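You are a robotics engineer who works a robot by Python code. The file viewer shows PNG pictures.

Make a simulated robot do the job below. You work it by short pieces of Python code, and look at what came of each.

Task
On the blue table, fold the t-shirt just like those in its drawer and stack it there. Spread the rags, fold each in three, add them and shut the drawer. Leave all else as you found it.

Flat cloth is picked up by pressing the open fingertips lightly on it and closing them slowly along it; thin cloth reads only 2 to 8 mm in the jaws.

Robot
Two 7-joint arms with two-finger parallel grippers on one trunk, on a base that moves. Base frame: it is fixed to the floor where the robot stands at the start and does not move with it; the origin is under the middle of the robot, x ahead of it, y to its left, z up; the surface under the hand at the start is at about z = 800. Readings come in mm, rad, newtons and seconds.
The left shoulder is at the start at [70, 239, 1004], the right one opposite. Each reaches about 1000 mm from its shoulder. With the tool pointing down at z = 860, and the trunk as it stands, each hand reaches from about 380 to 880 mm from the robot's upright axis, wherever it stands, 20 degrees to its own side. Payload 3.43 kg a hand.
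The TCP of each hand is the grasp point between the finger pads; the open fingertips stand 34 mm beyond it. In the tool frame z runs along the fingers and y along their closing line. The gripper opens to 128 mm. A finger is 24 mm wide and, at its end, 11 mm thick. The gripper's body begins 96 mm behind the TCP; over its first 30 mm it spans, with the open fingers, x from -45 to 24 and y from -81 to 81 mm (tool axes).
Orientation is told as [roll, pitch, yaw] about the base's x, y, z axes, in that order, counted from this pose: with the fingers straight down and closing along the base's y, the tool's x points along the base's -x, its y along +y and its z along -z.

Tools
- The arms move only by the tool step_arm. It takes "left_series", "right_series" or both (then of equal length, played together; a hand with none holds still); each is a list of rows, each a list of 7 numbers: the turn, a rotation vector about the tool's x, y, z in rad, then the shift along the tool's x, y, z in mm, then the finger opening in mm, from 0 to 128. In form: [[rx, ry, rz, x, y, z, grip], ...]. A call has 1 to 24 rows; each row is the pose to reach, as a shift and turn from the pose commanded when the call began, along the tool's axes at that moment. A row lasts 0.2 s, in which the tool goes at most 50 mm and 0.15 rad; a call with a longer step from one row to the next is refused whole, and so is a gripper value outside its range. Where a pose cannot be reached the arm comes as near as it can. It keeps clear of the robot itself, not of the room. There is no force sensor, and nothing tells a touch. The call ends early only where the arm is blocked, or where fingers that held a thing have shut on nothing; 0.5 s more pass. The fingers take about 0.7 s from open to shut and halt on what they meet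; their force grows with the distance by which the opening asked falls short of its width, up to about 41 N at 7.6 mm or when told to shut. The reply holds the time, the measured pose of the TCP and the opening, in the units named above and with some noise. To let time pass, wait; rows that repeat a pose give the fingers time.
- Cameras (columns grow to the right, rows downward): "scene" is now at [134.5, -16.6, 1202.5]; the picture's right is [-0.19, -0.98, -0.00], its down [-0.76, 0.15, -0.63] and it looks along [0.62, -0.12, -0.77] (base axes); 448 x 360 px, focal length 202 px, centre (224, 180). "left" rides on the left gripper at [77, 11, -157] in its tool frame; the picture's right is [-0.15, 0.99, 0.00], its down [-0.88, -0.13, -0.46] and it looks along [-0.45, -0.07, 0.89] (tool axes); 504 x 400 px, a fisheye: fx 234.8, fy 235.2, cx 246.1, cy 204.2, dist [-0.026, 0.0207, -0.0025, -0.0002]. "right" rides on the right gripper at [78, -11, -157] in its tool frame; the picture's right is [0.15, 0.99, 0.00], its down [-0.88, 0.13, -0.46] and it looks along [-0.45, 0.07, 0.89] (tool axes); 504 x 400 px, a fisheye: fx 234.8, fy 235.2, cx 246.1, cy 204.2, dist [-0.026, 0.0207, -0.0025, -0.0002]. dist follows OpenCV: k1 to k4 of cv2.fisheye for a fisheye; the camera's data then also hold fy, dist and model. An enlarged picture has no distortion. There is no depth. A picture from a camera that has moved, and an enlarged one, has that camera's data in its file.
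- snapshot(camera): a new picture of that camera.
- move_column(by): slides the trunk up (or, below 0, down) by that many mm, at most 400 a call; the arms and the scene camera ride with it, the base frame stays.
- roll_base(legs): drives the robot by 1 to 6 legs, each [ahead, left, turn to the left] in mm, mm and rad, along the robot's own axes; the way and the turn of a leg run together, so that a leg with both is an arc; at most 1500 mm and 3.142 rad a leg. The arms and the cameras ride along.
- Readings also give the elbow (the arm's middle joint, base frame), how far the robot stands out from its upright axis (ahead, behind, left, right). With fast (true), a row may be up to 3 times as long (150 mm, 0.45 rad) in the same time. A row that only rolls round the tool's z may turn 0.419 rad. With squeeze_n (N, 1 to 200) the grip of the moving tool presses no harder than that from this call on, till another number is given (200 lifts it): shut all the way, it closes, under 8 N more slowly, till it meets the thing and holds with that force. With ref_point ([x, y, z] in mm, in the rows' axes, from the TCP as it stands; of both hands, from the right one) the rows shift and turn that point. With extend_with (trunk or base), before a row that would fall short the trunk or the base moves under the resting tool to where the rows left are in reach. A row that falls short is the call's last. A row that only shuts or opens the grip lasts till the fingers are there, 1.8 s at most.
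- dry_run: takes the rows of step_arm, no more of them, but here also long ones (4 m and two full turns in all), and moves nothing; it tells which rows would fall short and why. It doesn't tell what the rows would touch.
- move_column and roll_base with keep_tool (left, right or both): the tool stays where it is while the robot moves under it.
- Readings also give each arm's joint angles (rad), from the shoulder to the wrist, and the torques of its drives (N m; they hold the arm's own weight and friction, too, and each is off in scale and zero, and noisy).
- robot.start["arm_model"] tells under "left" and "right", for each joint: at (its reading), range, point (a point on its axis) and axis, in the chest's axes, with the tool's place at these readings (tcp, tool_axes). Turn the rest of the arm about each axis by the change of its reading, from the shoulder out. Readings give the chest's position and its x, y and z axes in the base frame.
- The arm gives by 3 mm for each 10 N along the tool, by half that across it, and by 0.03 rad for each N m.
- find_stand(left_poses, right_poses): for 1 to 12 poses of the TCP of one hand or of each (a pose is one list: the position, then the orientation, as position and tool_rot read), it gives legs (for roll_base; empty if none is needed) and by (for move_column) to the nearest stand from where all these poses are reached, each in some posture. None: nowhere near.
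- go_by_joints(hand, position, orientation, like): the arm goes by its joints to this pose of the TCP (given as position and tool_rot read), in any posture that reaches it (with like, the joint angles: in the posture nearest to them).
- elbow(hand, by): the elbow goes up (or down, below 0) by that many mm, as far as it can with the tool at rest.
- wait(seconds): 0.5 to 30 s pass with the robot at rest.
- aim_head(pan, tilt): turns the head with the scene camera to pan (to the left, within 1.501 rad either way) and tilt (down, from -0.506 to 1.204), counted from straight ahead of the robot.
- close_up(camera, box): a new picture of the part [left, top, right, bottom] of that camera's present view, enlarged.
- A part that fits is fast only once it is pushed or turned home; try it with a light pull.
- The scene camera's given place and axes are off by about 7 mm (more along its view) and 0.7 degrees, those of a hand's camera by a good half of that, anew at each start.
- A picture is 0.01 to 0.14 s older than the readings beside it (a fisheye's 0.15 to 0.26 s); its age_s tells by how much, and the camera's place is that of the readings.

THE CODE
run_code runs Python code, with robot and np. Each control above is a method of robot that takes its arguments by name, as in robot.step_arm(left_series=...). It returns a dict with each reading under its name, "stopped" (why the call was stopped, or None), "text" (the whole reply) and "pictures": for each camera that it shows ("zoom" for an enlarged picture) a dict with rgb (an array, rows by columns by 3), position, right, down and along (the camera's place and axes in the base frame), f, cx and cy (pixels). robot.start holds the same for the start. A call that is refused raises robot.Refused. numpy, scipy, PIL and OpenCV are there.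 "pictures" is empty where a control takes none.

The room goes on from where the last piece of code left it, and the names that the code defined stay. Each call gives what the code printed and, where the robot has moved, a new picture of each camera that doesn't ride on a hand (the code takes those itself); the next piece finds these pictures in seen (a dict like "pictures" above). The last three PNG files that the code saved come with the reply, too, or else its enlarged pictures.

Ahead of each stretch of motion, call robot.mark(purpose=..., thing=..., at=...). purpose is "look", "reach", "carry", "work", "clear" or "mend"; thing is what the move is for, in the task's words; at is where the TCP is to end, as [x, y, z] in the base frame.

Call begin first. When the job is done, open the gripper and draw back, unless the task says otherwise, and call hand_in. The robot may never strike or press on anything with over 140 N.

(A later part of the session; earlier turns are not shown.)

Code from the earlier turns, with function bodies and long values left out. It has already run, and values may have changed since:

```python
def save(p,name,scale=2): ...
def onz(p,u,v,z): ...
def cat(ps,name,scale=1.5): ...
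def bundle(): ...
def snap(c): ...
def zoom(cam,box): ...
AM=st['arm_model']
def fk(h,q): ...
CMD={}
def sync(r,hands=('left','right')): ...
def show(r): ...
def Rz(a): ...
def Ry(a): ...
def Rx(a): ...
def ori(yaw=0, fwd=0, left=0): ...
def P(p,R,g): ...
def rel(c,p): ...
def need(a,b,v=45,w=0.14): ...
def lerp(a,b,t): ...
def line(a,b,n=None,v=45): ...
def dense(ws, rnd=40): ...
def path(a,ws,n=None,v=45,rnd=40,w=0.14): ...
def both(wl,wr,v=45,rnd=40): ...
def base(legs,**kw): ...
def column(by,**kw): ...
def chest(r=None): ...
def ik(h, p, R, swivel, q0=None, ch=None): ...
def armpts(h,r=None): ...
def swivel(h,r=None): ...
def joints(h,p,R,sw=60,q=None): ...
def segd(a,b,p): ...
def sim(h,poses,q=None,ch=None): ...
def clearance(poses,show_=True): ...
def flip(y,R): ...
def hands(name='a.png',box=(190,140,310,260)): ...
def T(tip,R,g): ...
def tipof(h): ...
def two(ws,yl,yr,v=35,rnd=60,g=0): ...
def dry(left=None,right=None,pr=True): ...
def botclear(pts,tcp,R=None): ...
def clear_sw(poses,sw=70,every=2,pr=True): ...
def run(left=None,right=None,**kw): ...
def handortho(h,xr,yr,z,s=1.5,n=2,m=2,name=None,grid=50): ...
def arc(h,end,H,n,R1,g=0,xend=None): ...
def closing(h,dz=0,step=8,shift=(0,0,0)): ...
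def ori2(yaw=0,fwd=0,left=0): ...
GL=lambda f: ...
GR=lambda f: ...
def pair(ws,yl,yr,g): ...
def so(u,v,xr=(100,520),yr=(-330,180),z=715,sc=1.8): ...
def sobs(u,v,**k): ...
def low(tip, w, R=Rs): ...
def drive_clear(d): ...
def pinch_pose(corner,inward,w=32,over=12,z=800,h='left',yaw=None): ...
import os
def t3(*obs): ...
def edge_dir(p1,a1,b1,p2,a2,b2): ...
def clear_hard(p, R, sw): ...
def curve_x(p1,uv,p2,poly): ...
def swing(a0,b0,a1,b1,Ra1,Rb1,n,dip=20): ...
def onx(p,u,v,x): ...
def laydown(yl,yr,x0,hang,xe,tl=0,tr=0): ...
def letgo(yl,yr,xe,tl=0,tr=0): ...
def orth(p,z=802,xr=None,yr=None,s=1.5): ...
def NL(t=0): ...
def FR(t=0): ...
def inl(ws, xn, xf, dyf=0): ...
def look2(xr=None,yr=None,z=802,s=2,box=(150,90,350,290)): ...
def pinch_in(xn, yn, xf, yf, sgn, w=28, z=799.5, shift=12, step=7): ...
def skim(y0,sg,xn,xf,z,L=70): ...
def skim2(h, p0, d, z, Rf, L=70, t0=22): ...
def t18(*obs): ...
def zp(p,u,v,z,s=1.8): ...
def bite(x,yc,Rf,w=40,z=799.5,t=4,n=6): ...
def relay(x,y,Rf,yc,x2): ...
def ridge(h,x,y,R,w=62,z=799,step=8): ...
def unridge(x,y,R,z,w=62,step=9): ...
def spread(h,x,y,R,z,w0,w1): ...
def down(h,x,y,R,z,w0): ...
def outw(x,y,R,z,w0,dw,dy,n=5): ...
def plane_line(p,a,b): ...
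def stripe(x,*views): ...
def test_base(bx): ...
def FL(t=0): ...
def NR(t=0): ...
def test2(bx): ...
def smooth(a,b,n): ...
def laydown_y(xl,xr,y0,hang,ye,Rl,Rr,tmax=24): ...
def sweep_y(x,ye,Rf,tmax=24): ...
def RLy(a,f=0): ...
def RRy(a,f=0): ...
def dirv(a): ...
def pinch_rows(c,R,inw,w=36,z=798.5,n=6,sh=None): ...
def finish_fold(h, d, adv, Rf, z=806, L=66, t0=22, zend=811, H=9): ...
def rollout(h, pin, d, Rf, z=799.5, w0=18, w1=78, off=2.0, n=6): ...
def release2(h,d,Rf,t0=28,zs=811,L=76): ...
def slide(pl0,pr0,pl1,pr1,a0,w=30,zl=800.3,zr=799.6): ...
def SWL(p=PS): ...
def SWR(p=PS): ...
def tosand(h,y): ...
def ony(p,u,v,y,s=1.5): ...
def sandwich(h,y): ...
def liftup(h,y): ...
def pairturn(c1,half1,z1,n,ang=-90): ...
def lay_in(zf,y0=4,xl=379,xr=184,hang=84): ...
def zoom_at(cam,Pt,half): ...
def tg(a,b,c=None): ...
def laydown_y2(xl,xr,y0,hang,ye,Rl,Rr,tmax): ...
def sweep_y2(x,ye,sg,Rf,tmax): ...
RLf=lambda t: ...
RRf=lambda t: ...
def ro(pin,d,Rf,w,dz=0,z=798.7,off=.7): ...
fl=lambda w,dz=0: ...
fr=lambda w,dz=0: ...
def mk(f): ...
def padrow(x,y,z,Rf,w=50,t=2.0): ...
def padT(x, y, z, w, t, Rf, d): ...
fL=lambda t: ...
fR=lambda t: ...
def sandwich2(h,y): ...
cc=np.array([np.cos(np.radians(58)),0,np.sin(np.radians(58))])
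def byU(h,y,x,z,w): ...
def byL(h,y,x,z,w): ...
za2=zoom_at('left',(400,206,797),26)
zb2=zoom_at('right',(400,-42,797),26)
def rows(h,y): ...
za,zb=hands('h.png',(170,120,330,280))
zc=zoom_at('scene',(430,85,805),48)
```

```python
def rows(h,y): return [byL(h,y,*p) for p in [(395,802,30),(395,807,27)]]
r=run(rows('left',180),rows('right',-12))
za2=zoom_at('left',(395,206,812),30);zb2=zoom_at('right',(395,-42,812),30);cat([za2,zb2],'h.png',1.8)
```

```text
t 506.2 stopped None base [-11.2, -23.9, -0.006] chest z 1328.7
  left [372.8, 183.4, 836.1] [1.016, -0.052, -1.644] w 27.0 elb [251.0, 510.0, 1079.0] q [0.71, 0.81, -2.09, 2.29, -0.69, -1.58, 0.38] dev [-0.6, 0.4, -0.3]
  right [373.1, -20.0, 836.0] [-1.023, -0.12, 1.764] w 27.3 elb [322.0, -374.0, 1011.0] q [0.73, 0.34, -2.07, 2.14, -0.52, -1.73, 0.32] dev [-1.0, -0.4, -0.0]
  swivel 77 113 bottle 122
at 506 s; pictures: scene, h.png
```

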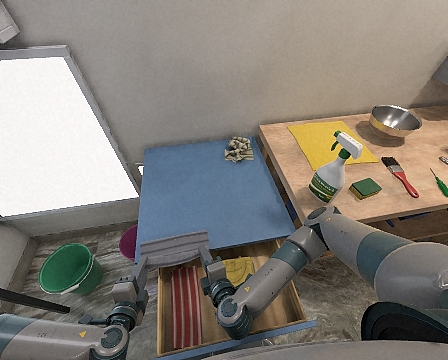

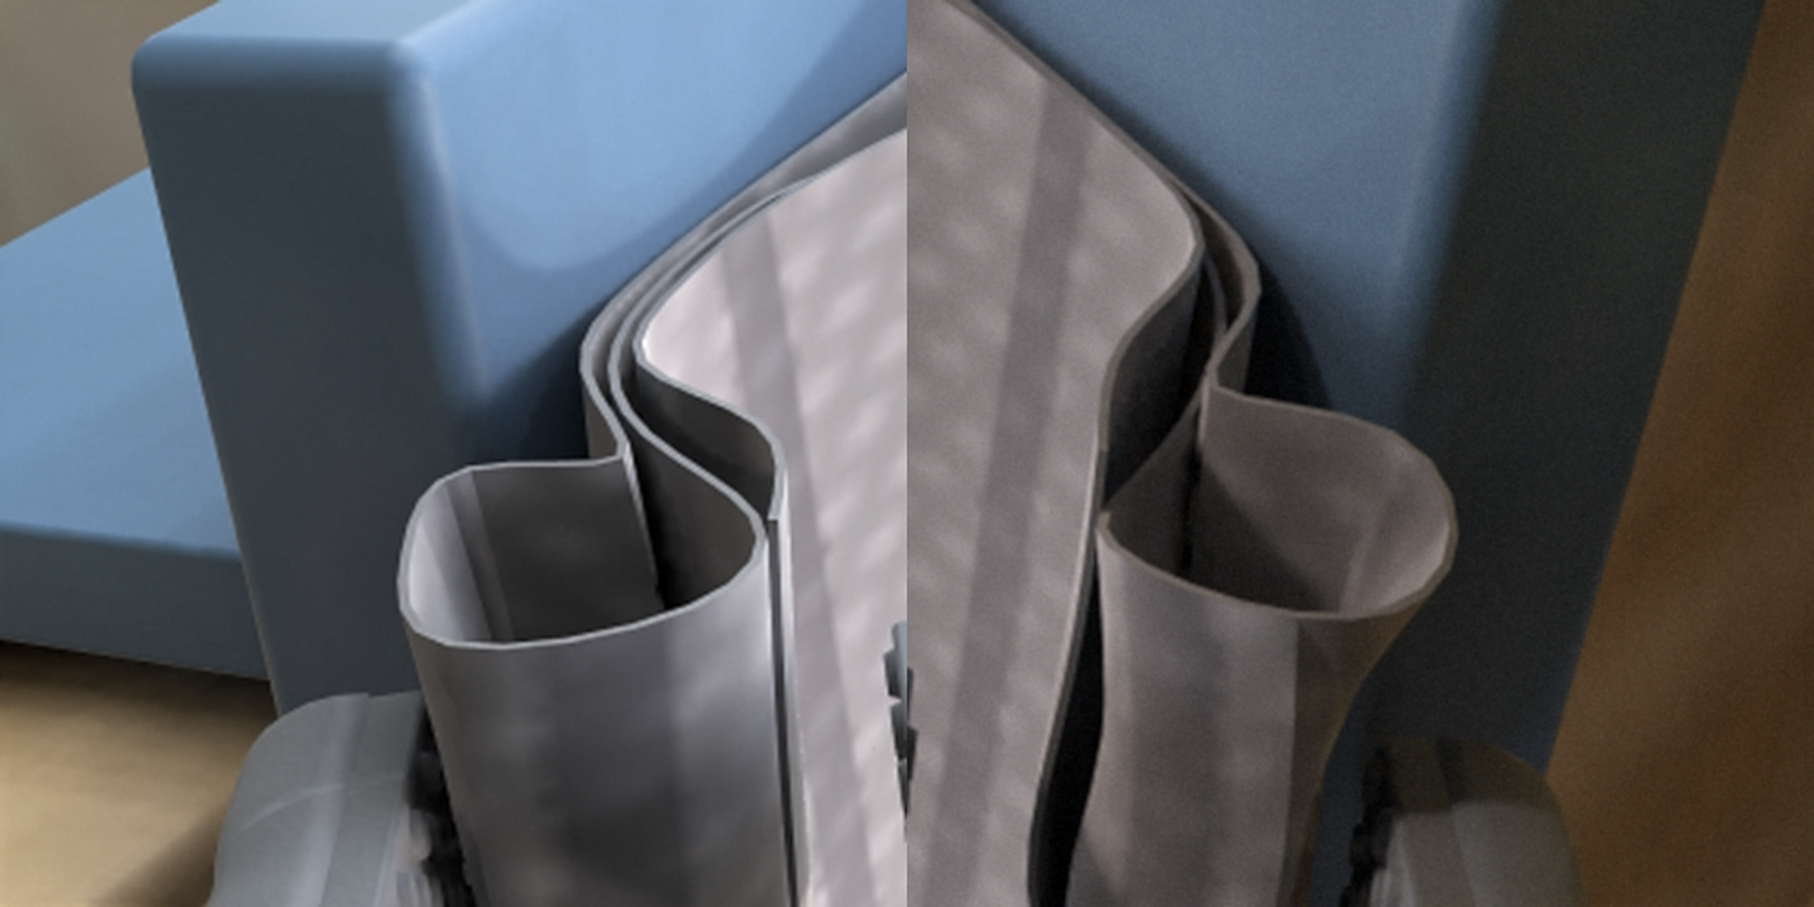

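```python
zt=np.array([np.sin(np.radians(58)),0,-np.cos(np.radians(58))])
# y of the rag's ends from the scene picture
print([onz(zc,u/2.5,v/2.5,803).round(1).tolist() for u,v in [(247,392),(245,500),(868,271),(890,400)]])
for nm,p,y,pts in(('L',za2,204,dict(P0=(585,350),A=(622,455),B=(430,480),C=(410,620),D=(755,560),edge=(775,520))),('R',zb2,-40,dict(P0=(1255-907,285),A=(1212-907,385),B=(1420-907,450),C=(1410-907,600),D=(1105-907,530),edge=(1103-907,452)))):
    for k,(u,v) in pts.items():
        q=ony(p,u,v,y,1.8);e=q-np.array([395,y,807]);print(nm,k,q,'depth',round(-e@zt,1),'above pad',round(e@cc,1))
```

```text
[[479.6, 207.6, 803.0], [435.6, 205.5, 803.0], [483.8, -41.9, 803.0], [427.4, -42.9, 803.0]]
L P0 [417.5 204.  804.3] depth -20.5 above pad 9.6
L A [403.9 204.  815.8] depth -2.9 above pad 12.2
L B [398.1 204.  806. ] depth -3.2 above pad 0.8
L C [382.1 204.  816.1] depth 15.8 above pad 0.9
L D [393.3 204.  831.2] depth 14.3 above pad 19.6
L edge [398.1 204.  829.6] depth 9.3 above pad 20.8
R P0 [420.8 -40.  801.9] depth -24.6 above pad 9.3
R A [410.  -40.  811.7] depth -10.2 above pad 11.9
R B [399.8 -40.  803.6] depth -5.9 above pad -0.3
R C [385.6 -40.  813.9] depth 11.6 above pad 0.9
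R D [396.9 -40.  826.6] depth 8.8 above pad 17.6
R edge [404.6 -40.  822.3] depth -0.0 above pad 18.1
at 506 s; pictures: none, as the robot has not moved
```

```python
robot.mark(purpose='mend',thing='folded grey rag (turn it so that the tight fold faces me)',at=[440,82,834])
L0=[byL('left',180,388,796,36),byL('left',180,374,790,48)]
L=L0+path(L0[-1],[T([368,176,832],SWL(50),54),T([395,140,858],ori(-125,26),76),T([436,90,846],ori(-170,4),96),T([440,82,820],ori(-180),100)],v=40,rnd=25)
R=[byL('right',-12,388,796,36),byL('right',-12,374,790,48),byL('right',-12,358,786,58),byL('right',-12,350,786,62)]
print(len(L),AM['left']['range'])
r=run(L,R)
za=zoom('left',(110,60,390,310));zc=zoom_at('scene',(430,85,805),48);cat([za,zc],'a.png',1.8)
o=orth(snap('left'),805,(360,520),(-70,230),2.5);os.remove('_o.png');save(o,'o.png',1)
```

```text
16 [[-1.15192, 2.96706], [-0.40143, 2.56563], [-2.56563, 2.56563], [0.03491, 2.51327], [-2.86234, 2.86234], [-2.00713, 2.00713], [-3.00197, 3.00197]]
t 510.0 stopped None base [-11.2, -23.9, -0.006] chest z 1329.7
  left [439.5, 82.2, 854.7] [0.002, 0.003, -3.136] w 99.8 elb [454.0, 373.0, 1265.0] q [1.45, 0.43, -2.15, 2.03, 1.15, -1.07, -1.4] dev [-0.5, 0.2, 0.7]
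  right [337.6, -19.9, 830.1] [-1.021, -0.12, 1.765] w 62.3 elb [282.0, -379.0, 984.0] q [0.61, 0.35, -2.04, 2.15, -0.62, -1.75, 0.25] dev [-0.7, -0.3, 0.3]
  swivel 69 125 bottle 155
at 510 s; pictures: scene, a.png, o.png
```

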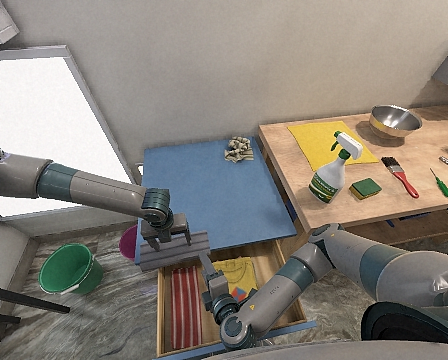

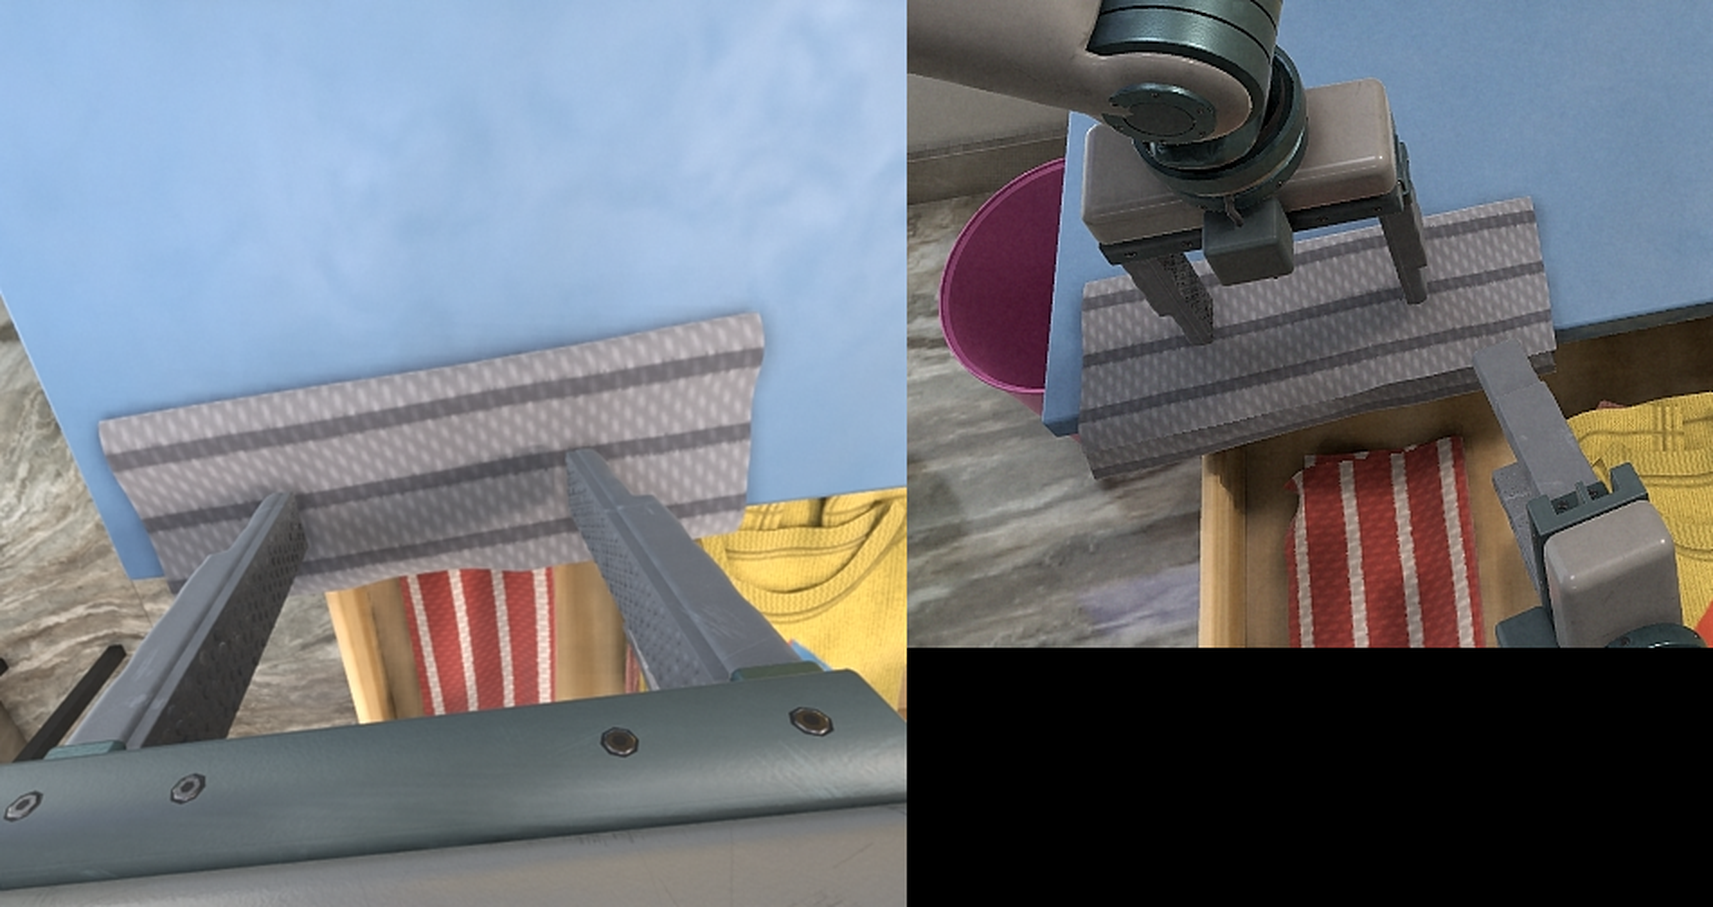

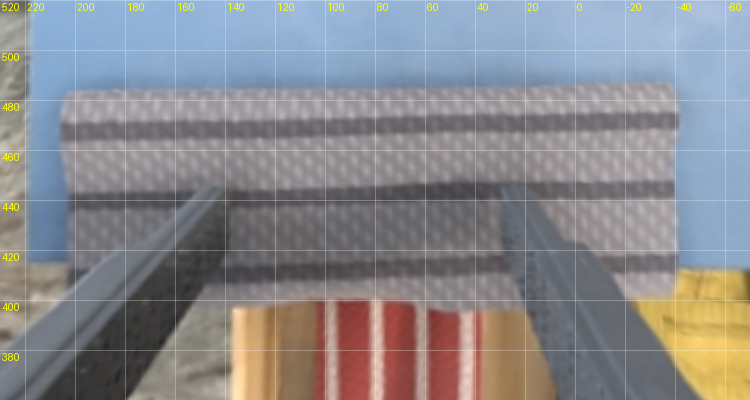

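```python
zp_=800.6
L=[T([434,82,808],ori(-180),100),T([434,82,zp_],ori(-180),100)]
L+=smooth(L[-1],T([556,72,zp_],ori(-180),100),7)
r=run(L,None)
za=zoom('left',(110,60,390,310));zc=zoom_at('scene',(540,75,805),48);cat([za,zc],'a.png',1.8)
```

```text
t 512.3 stopped None base [-11.2, -23.9, -0.006] chest z 1329.2
  left [555.0, 71.4, 837.3] [0.002, -0.004, -3.142] w 99.8 elb [464.0, 340.0, 1262.0] q [1.45, 0.35, -2.11, 1.63, 1.39, -1.0, -1.78] dev [-1.0, -0.6, 2.7]
  right [337.5, -20.2, 830.2] [-1.023, -0.12, 1.765] w 62.3 elb [282.0, -379.0, 983.0] q [0.61, 0.35, -2.04, 2.15, -0.62, -1.75, 0.25] dev [-0.8, -0.6, 0.4]
  swivel 67 125 bottle 155
at 512 s; pictures: scene, a.png
```

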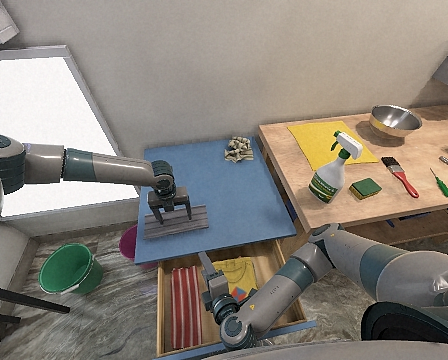

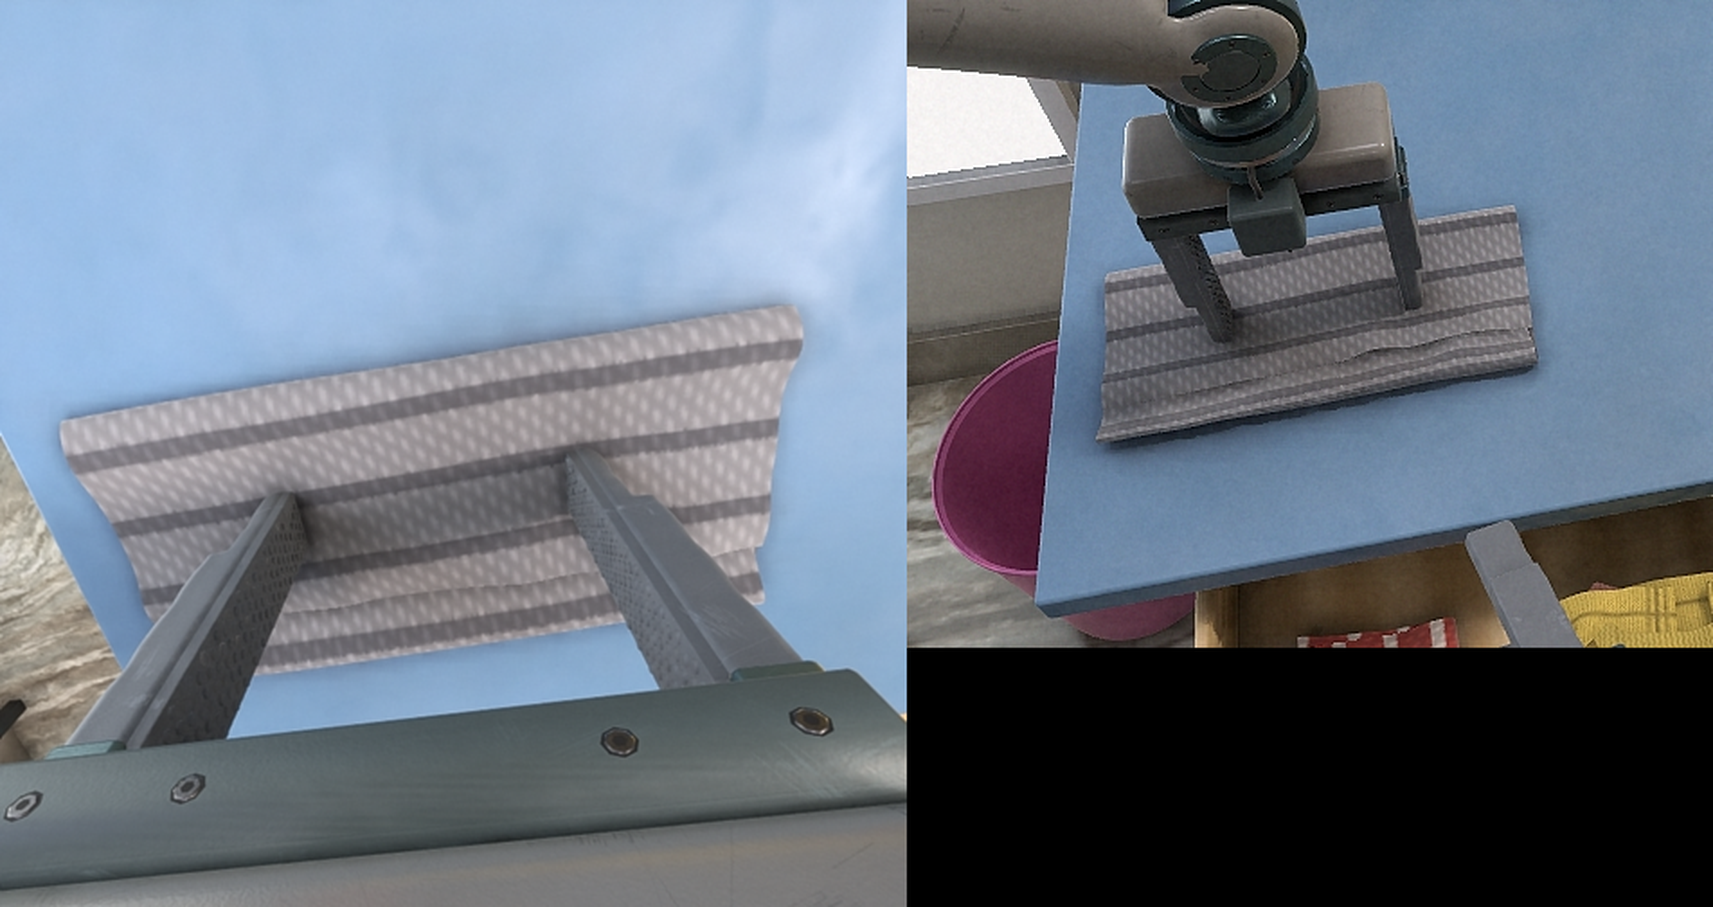

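```python
an=np.cumsum([8,17,22,22,22,22,22,20,16,9]);print(an[-1])
L=[T([556,72,zp_],ori(-180+x),100) for x in an]
r=run(L,None)
za=zoom('left',(110,60,390,310));zc=zoom_at('scene',(540,75,805),48);cat([za,zc],'a.png',1.8)
o=orth(snap('left'),805,(470,640),(-70,230),2.5);os.remove('_o.png');save(o,'o.png',1)
```

```text
180
t 514.9 stopped None base [-11.2, -23.9, -0.006] chest z 1328.5
  left [556.4, 71.1, 837.3] [-0.002, -0.005, -0.005] w 99.8 elb [440.0, 366.0, 1198.0] q [1.26, 0.42, -1.82, 1.64, 1.24, -1.23, 1.3] dev [0.4, -0.9, 2.7]
  right [337.4, -20.1, 830.2] [-1.023, -0.12, 1.765] w 62.3 elb [282.0, -379.0, 983.0] q [0.61, 0.35, -2.04, 2.15, -0.62, -1.75, 0.25] dev [-0.9, -0.5, 0.4]
  swivel 84 125 bottle 155
at 515 s; pictures: scene, a.png, o.png
```

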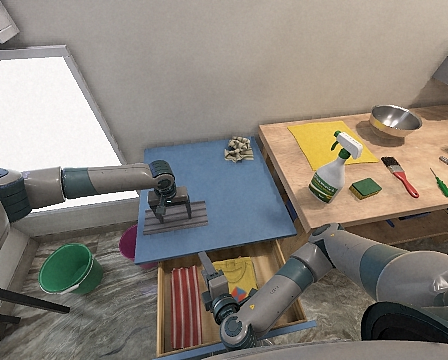

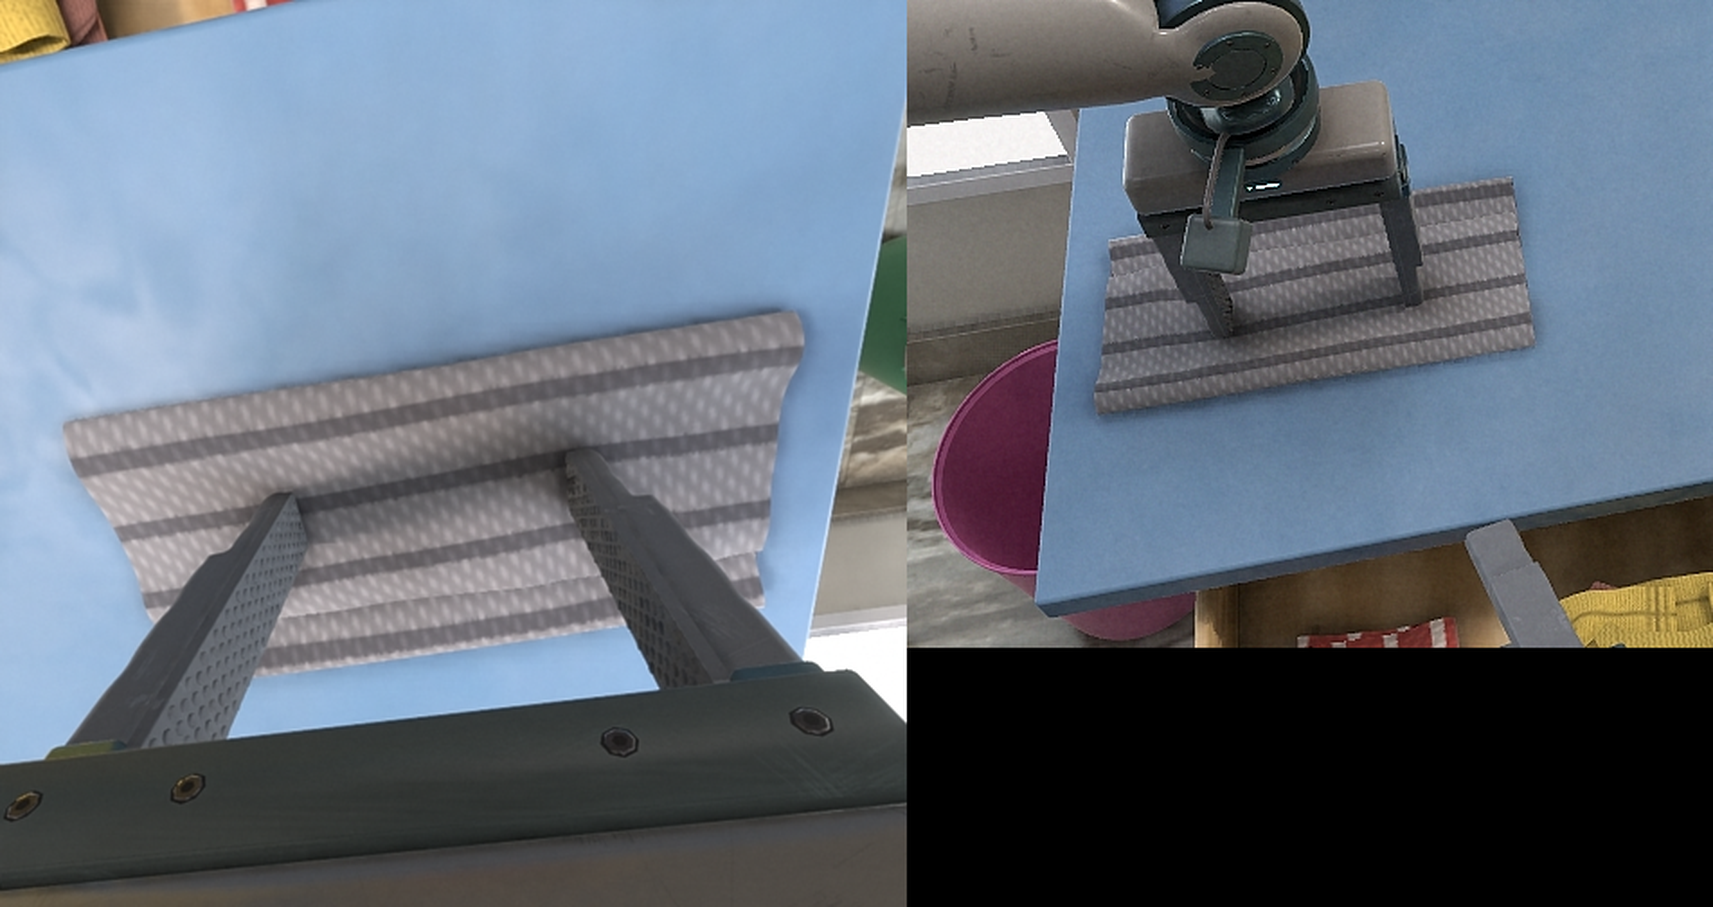

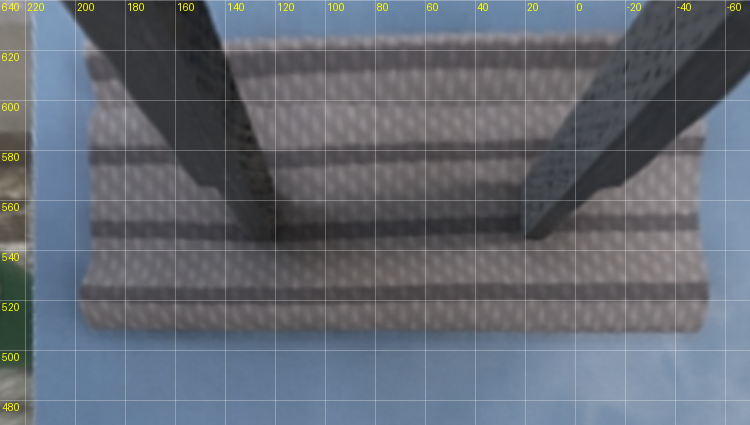

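```python
robot.mark(purpose='carry',thing='folded grey rag (slide it to the table edge)',at=[433,82,834])
L=smooth(CMD['left'],T([433,82,zp_],ori(0),100),7)
r=run(L,None)
za=zoom('left',(110,60,390,310));zb=zoom_at('right',(400,-40,800),30);cat([za,zb],'a.png',1.8)
o=orth(snap('left'),805,(360,520),(-70,230),2.5);os.remove('_o.png');save(o,'o.png',1)
```

```text
t 516.9 stopped None base [-11.2, -23.9, -0.006] chest z 1329.0
  left [434.2, 81.3, 837.2] [-0.002, -0.009, -0.002] w 99.8 elb [417.0, 402.0, 1181.0] q [1.2, 0.52, -1.87, 2.01, 1.04, -1.3, 1.62] dev [1.2, -0.7, 2.6]
  right [337.6, -20.0, 830.1] [-1.021, -0.12, 1.765] w 62.3 elb [282.0, -379.0, 983.0] q [0.61, 0.35, -2.04, 2.15, -0.62, -1.75, 0.25] dev [-0.7, -0.4, 0.3]
  swivel 86 125 bottle 155
at 517 s; pictures: scene, a.png, o.png
```

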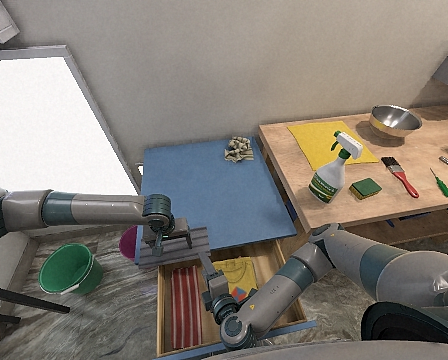

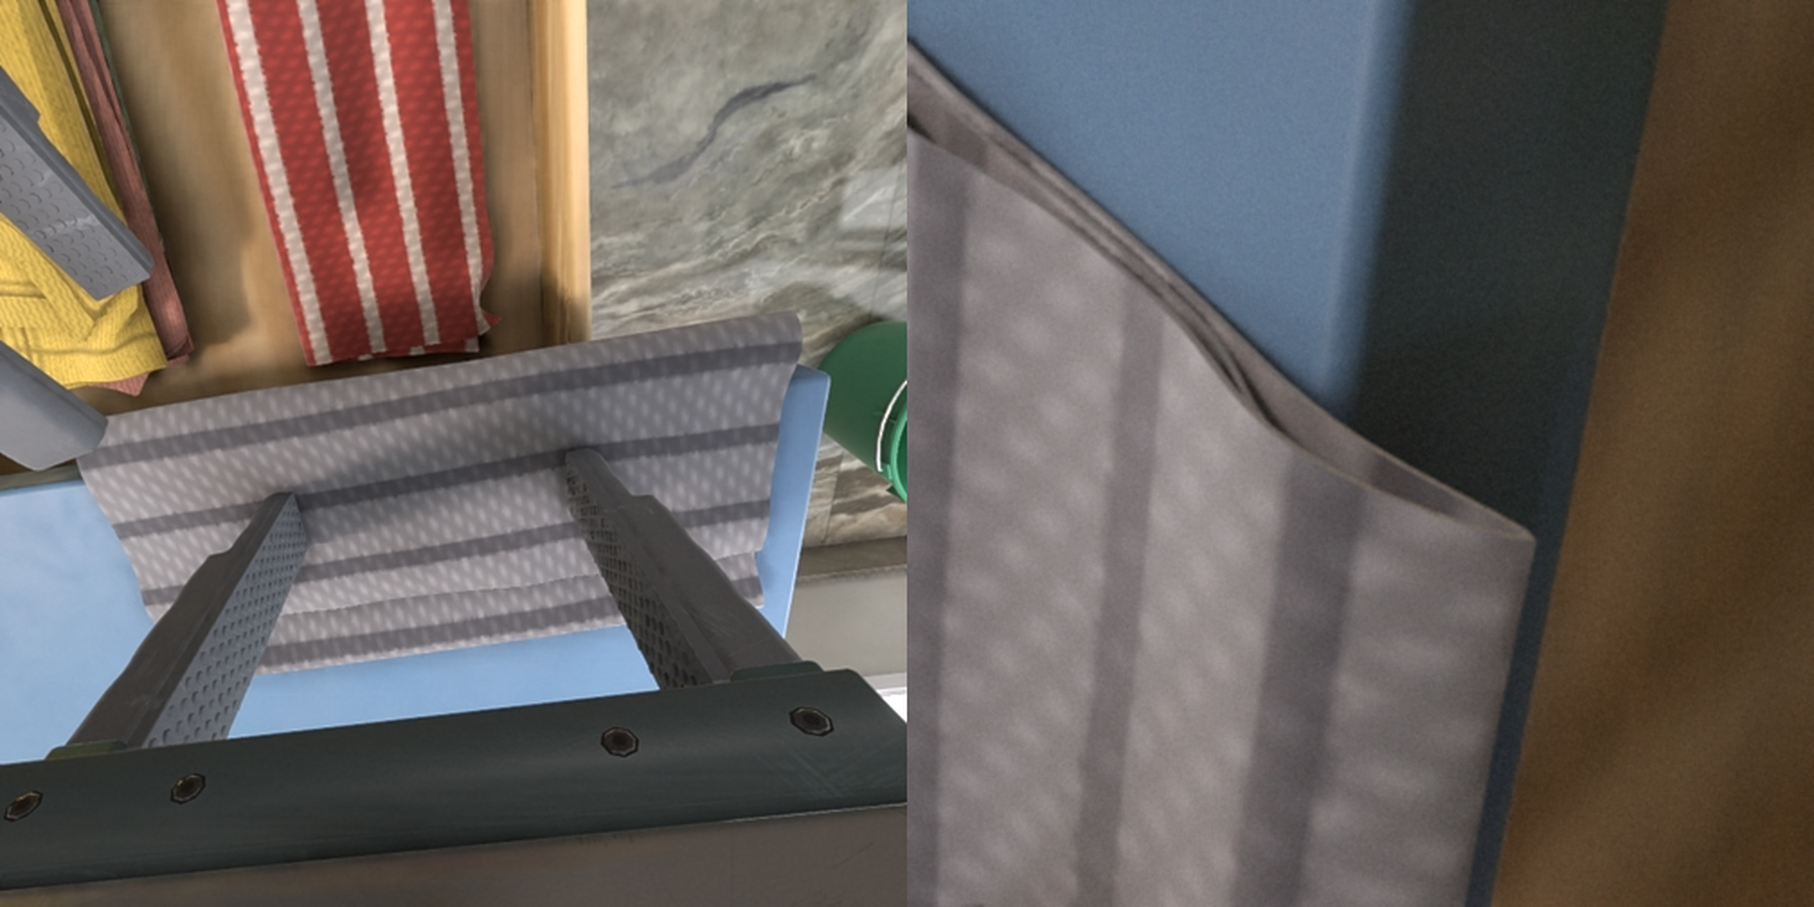

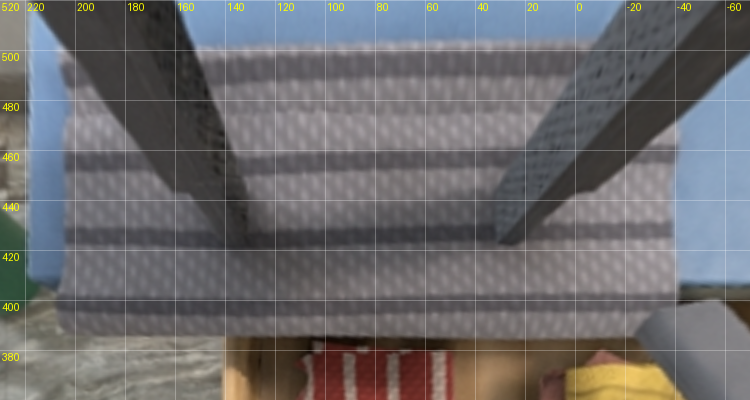

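```python
robot.mark(purpose='reach',thing='folded grey rag (near side)',at=[379,180,825])
L=path(CMD['left'],[T([433,84,826],ori(-4),98),T([425,130,852],ori(-50,14),74),T([392,172,846],SWL(38),60),T([372,180,828],SWL(52),60),T([376,180,808],SWL(58),60)],v=40,rnd=25)
def sw3(h,y): return [byL(h,y,*p) for p in [(372,779,60),(390,780,56),(402,784,48),(405,792,32),(407,800,15),(408,806.5,0),(408,806.5,0)]]
R=[CMD['right']]*(len(L)-1)+[byL('right',-10,358,782,60)]
L+=sw3('left',180);R+=sw3('right',-10)
print(len(L))
r=run(L,R)
za,zb=hands('h.png',(170,120,330,280))
zc=zoom_at('scene',(430,85,805),48);save(zc,'a.png',2.5)
```

```text
22
t 521.7 stopped None base [-11.2, -23.9, -0.006] chest z 1329.0
  left [378.9, 183.3, 824.2] [1.011, -0.049, -1.644] w 10.8 elb [260.0, 505.0, 1080.0] q [0.73, 0.79, -2.12, 2.25, -0.67, -1.57, 0.42] dev [-0.4, 0.3, -0.2]
  right [379.2, -17.5, 824.4] [-1.024, -0.119, 1.765] w 7.4 elb [300.0, -384.0, 997.0] q [0.66, 0.36, -1.99, 2.1, -0.56, -1.66, 0.26] dev [-0.7, 0.1, 0.3]
  swivel 76 118 bottle 137
at 522 s; pictures: scene, h.png, a.png
```

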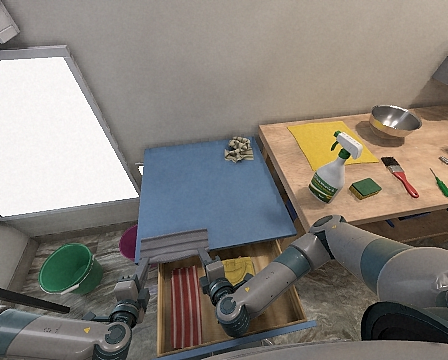

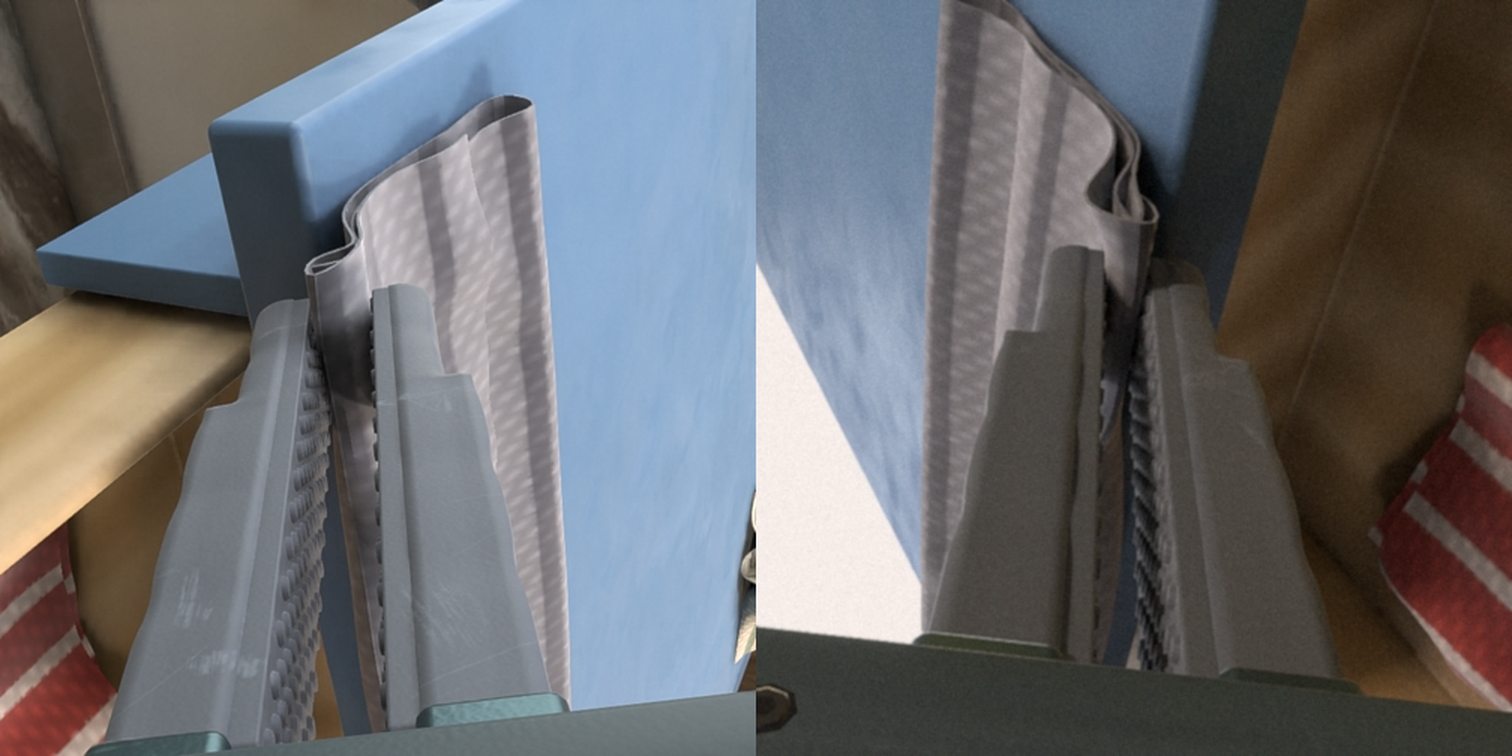

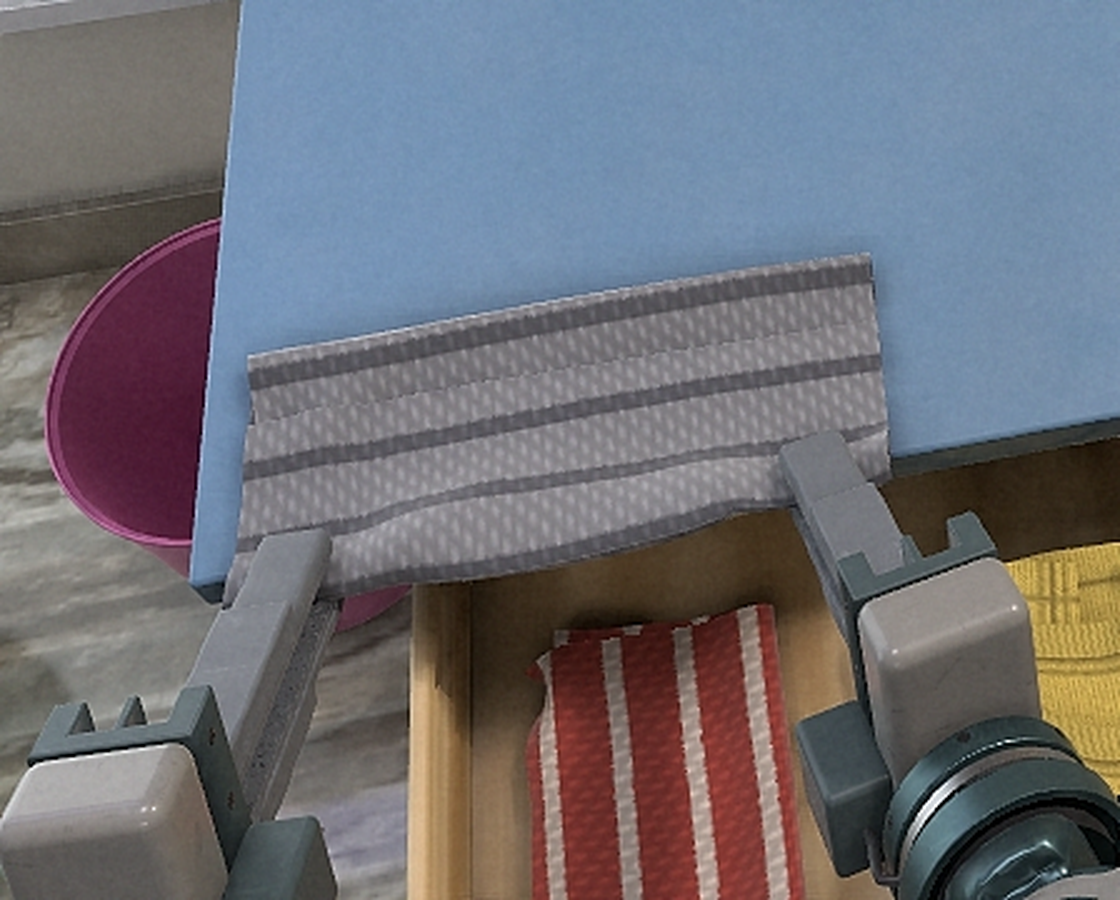

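```python
za2=zoom_at('left',(402,200,810),26);zb2=zoom_at('right',(402,-34,810),26);cat([za2,zb2],'h.png',1.8)
```

```text
at 522 s; pictures: h.png
```

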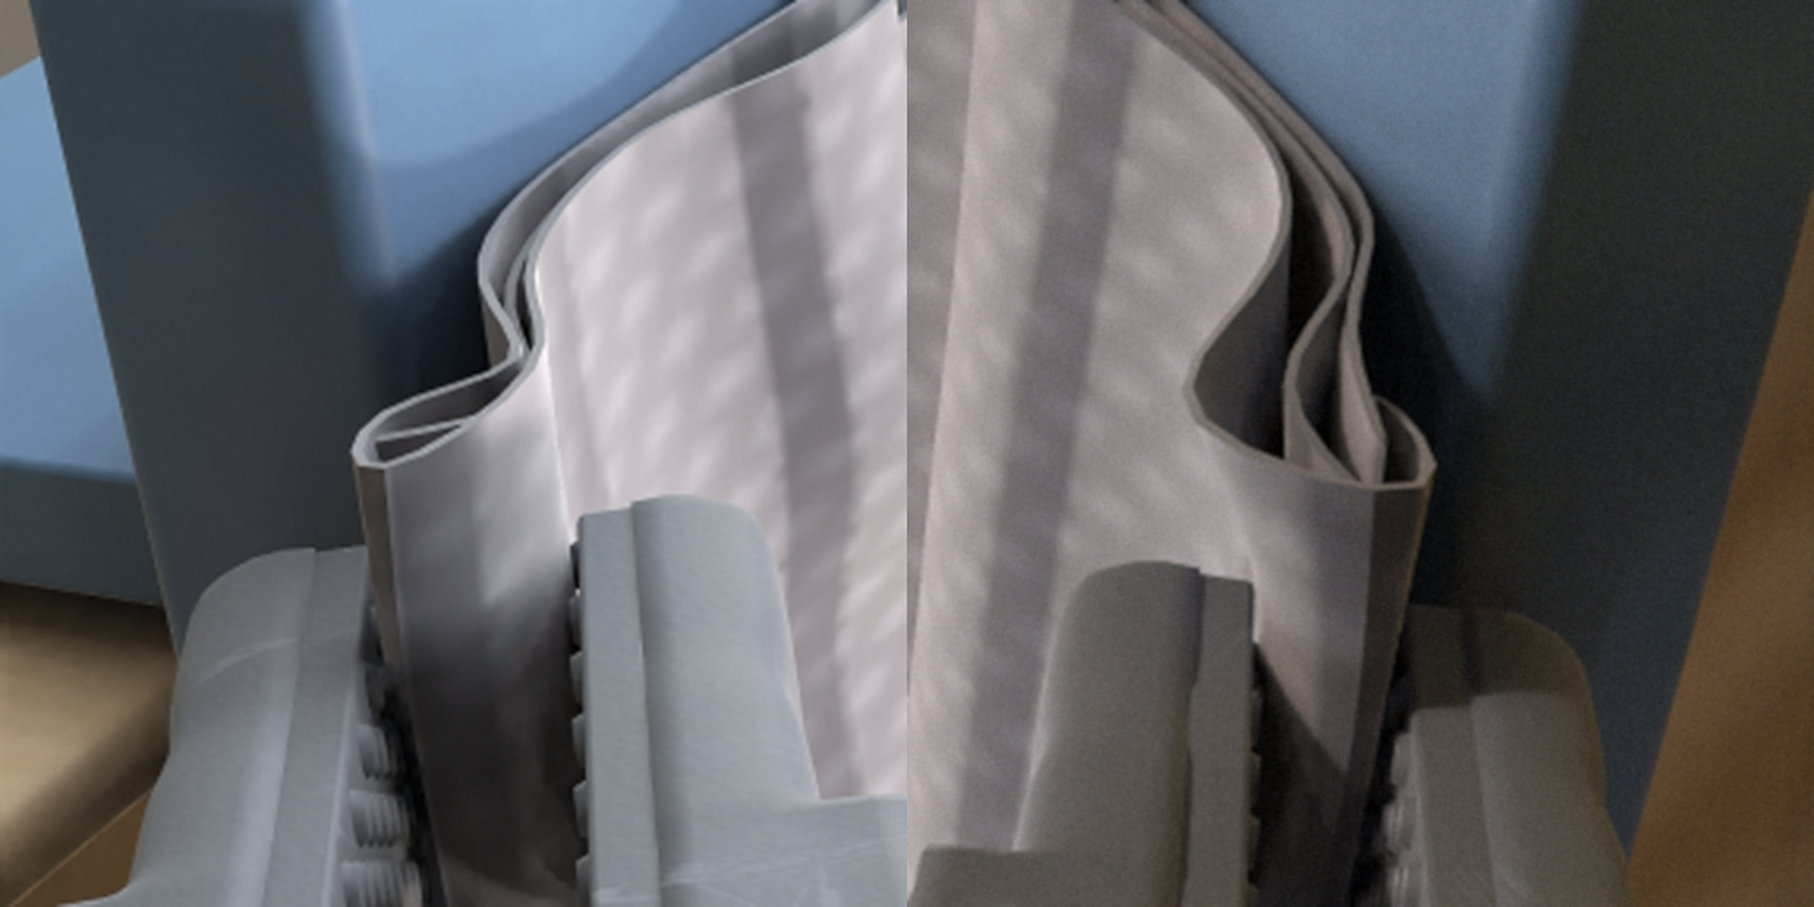

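```python
robot.mark(purpose='mend',thing='folded grey rag (grip the near side deeper)',at=[379,180,825])
def rr(h,y): return [byL(h,y,*p) for p in [(402,797,22),(397,784,42),(398,771,58),(407.5,770,58)]]
r=run(rr('left',180),rr('right',-10))
za2=zoom_at('left',(400,204,795),30);zb2=zoom_at('right',(400,-38,795),30);cat([za2,zb2],'h.png',1.8)
```

```text
t 523.3 stopped None base [-11.2, -23.9, -0.006] chest z 1328.4
  left [393.6, 182.9, 812.5] [1.018, -0.052, -1.644] w 58.0 elb [263.0, 502.0, 1079.0] q [0.74, 0.78, -2.1, 2.2, -0.66, -1.53, 0.44] dev [-0.5, -0.1, -0.0]
  right [394.1, -18.3, 811.9] [-1.023, -0.117, 1.765] w 57.4 elb [305.0, -385.0, 1001.0] q [0.68, 0.36, -1.99, 2.05, -0.54, -1.61, 0.29] dev [-0.7, -0.7, -0.2]
  swivel 76 115 bottle 131
at 523 s; pictures: scene, h.png
```

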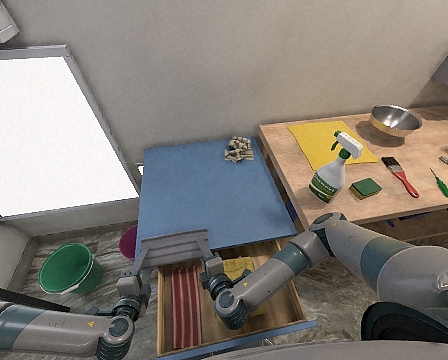

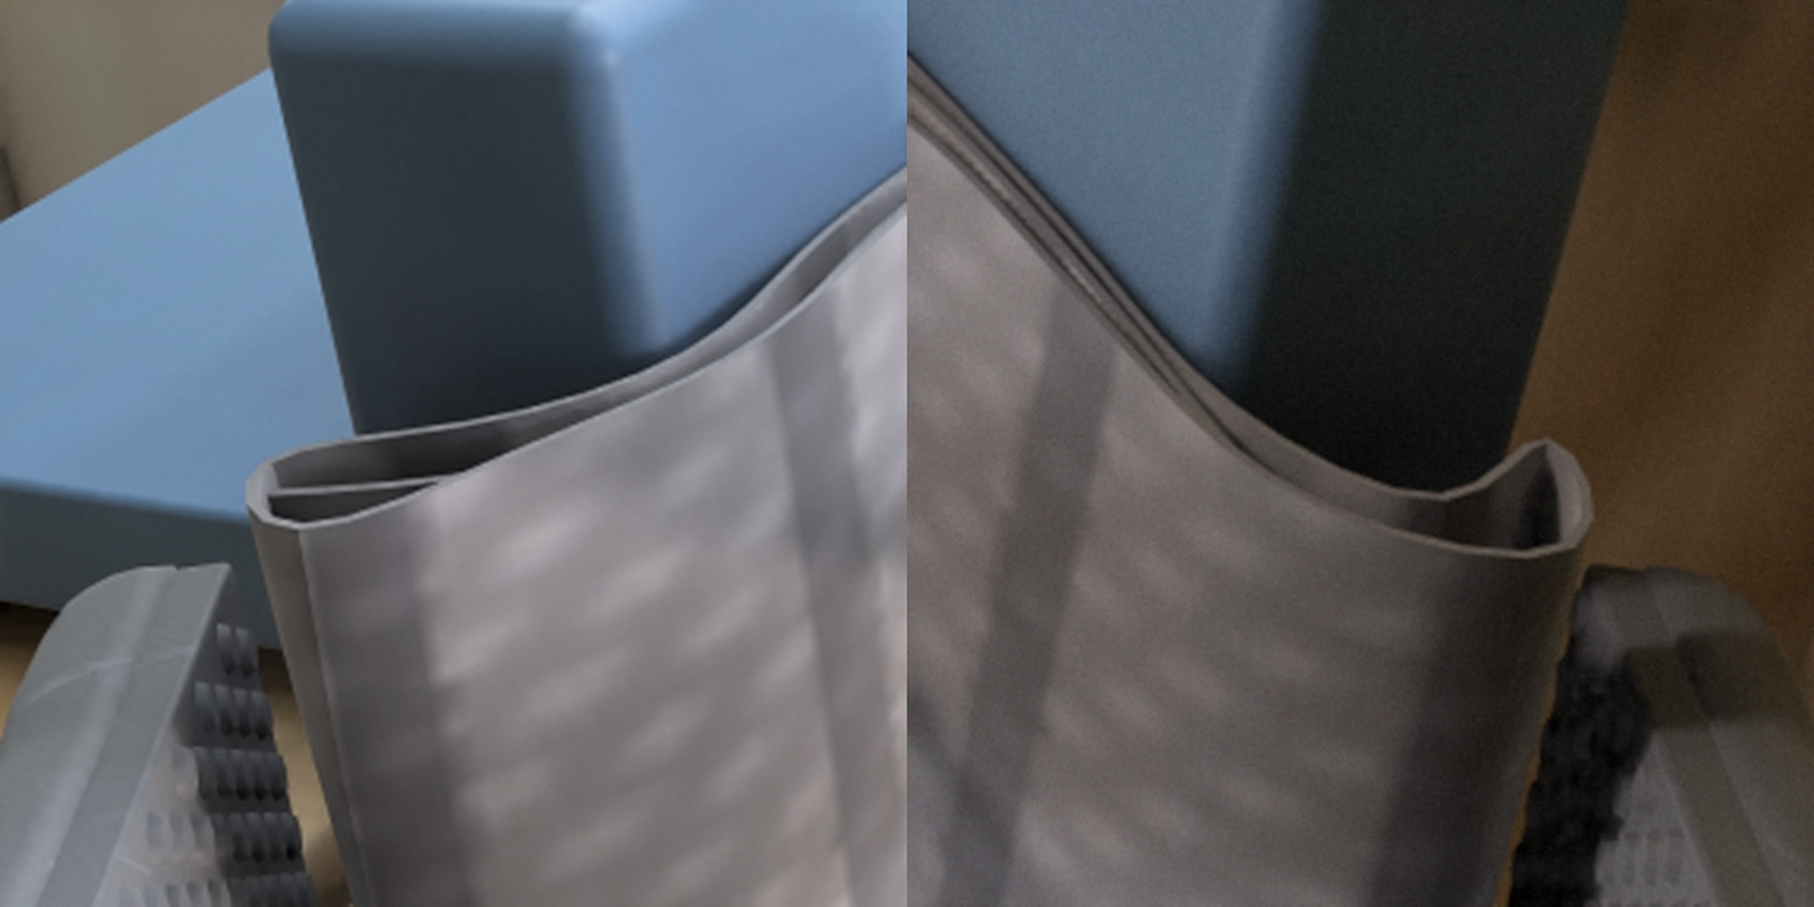

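```python
for nm,p,y,pts in(('L',za2,205,dict(hinge=(680,360),mid=(470,450),rim=(255,495))),('R',zb2,-40,dict(hinge=(1200-907,390),mid=(1400-907,510),rim=(1590-907,500),hook=(1545-907,442)))):
    for k,(u,v) in pts.items():
        q=ony(p,u,v,y,1.8);e=q-np.array([407,y,770]);print(nm,k,q,'depth',round(-e@zt,1),'above pad',round(e@cc,1))
zc=zoom_at('scene',(430,85,805),48);save(zc,'a.png',2.5)
```

```text
L hinge [412.9 205.  800.1] depth 10.9 above pad 28.7
L mid [400.4 205.  794.7] depth 18.7 above pad 17.4
L rim [392.8 205.  786.1] depth 20.6 above pad 6.1
R hinge [406.4 -40.  800.8] depth 16.8 above pad 25.8
R mid [393.6 -40.  796.9] depth 25.6 above pad 15.7
R rim [391.3 -40.  786.7] depth 22.2 above pad 5.8
R hook [396.7 -40.  785.6] depth 17.0 above pad 7.8
at 523 s; pictures: a.png
```

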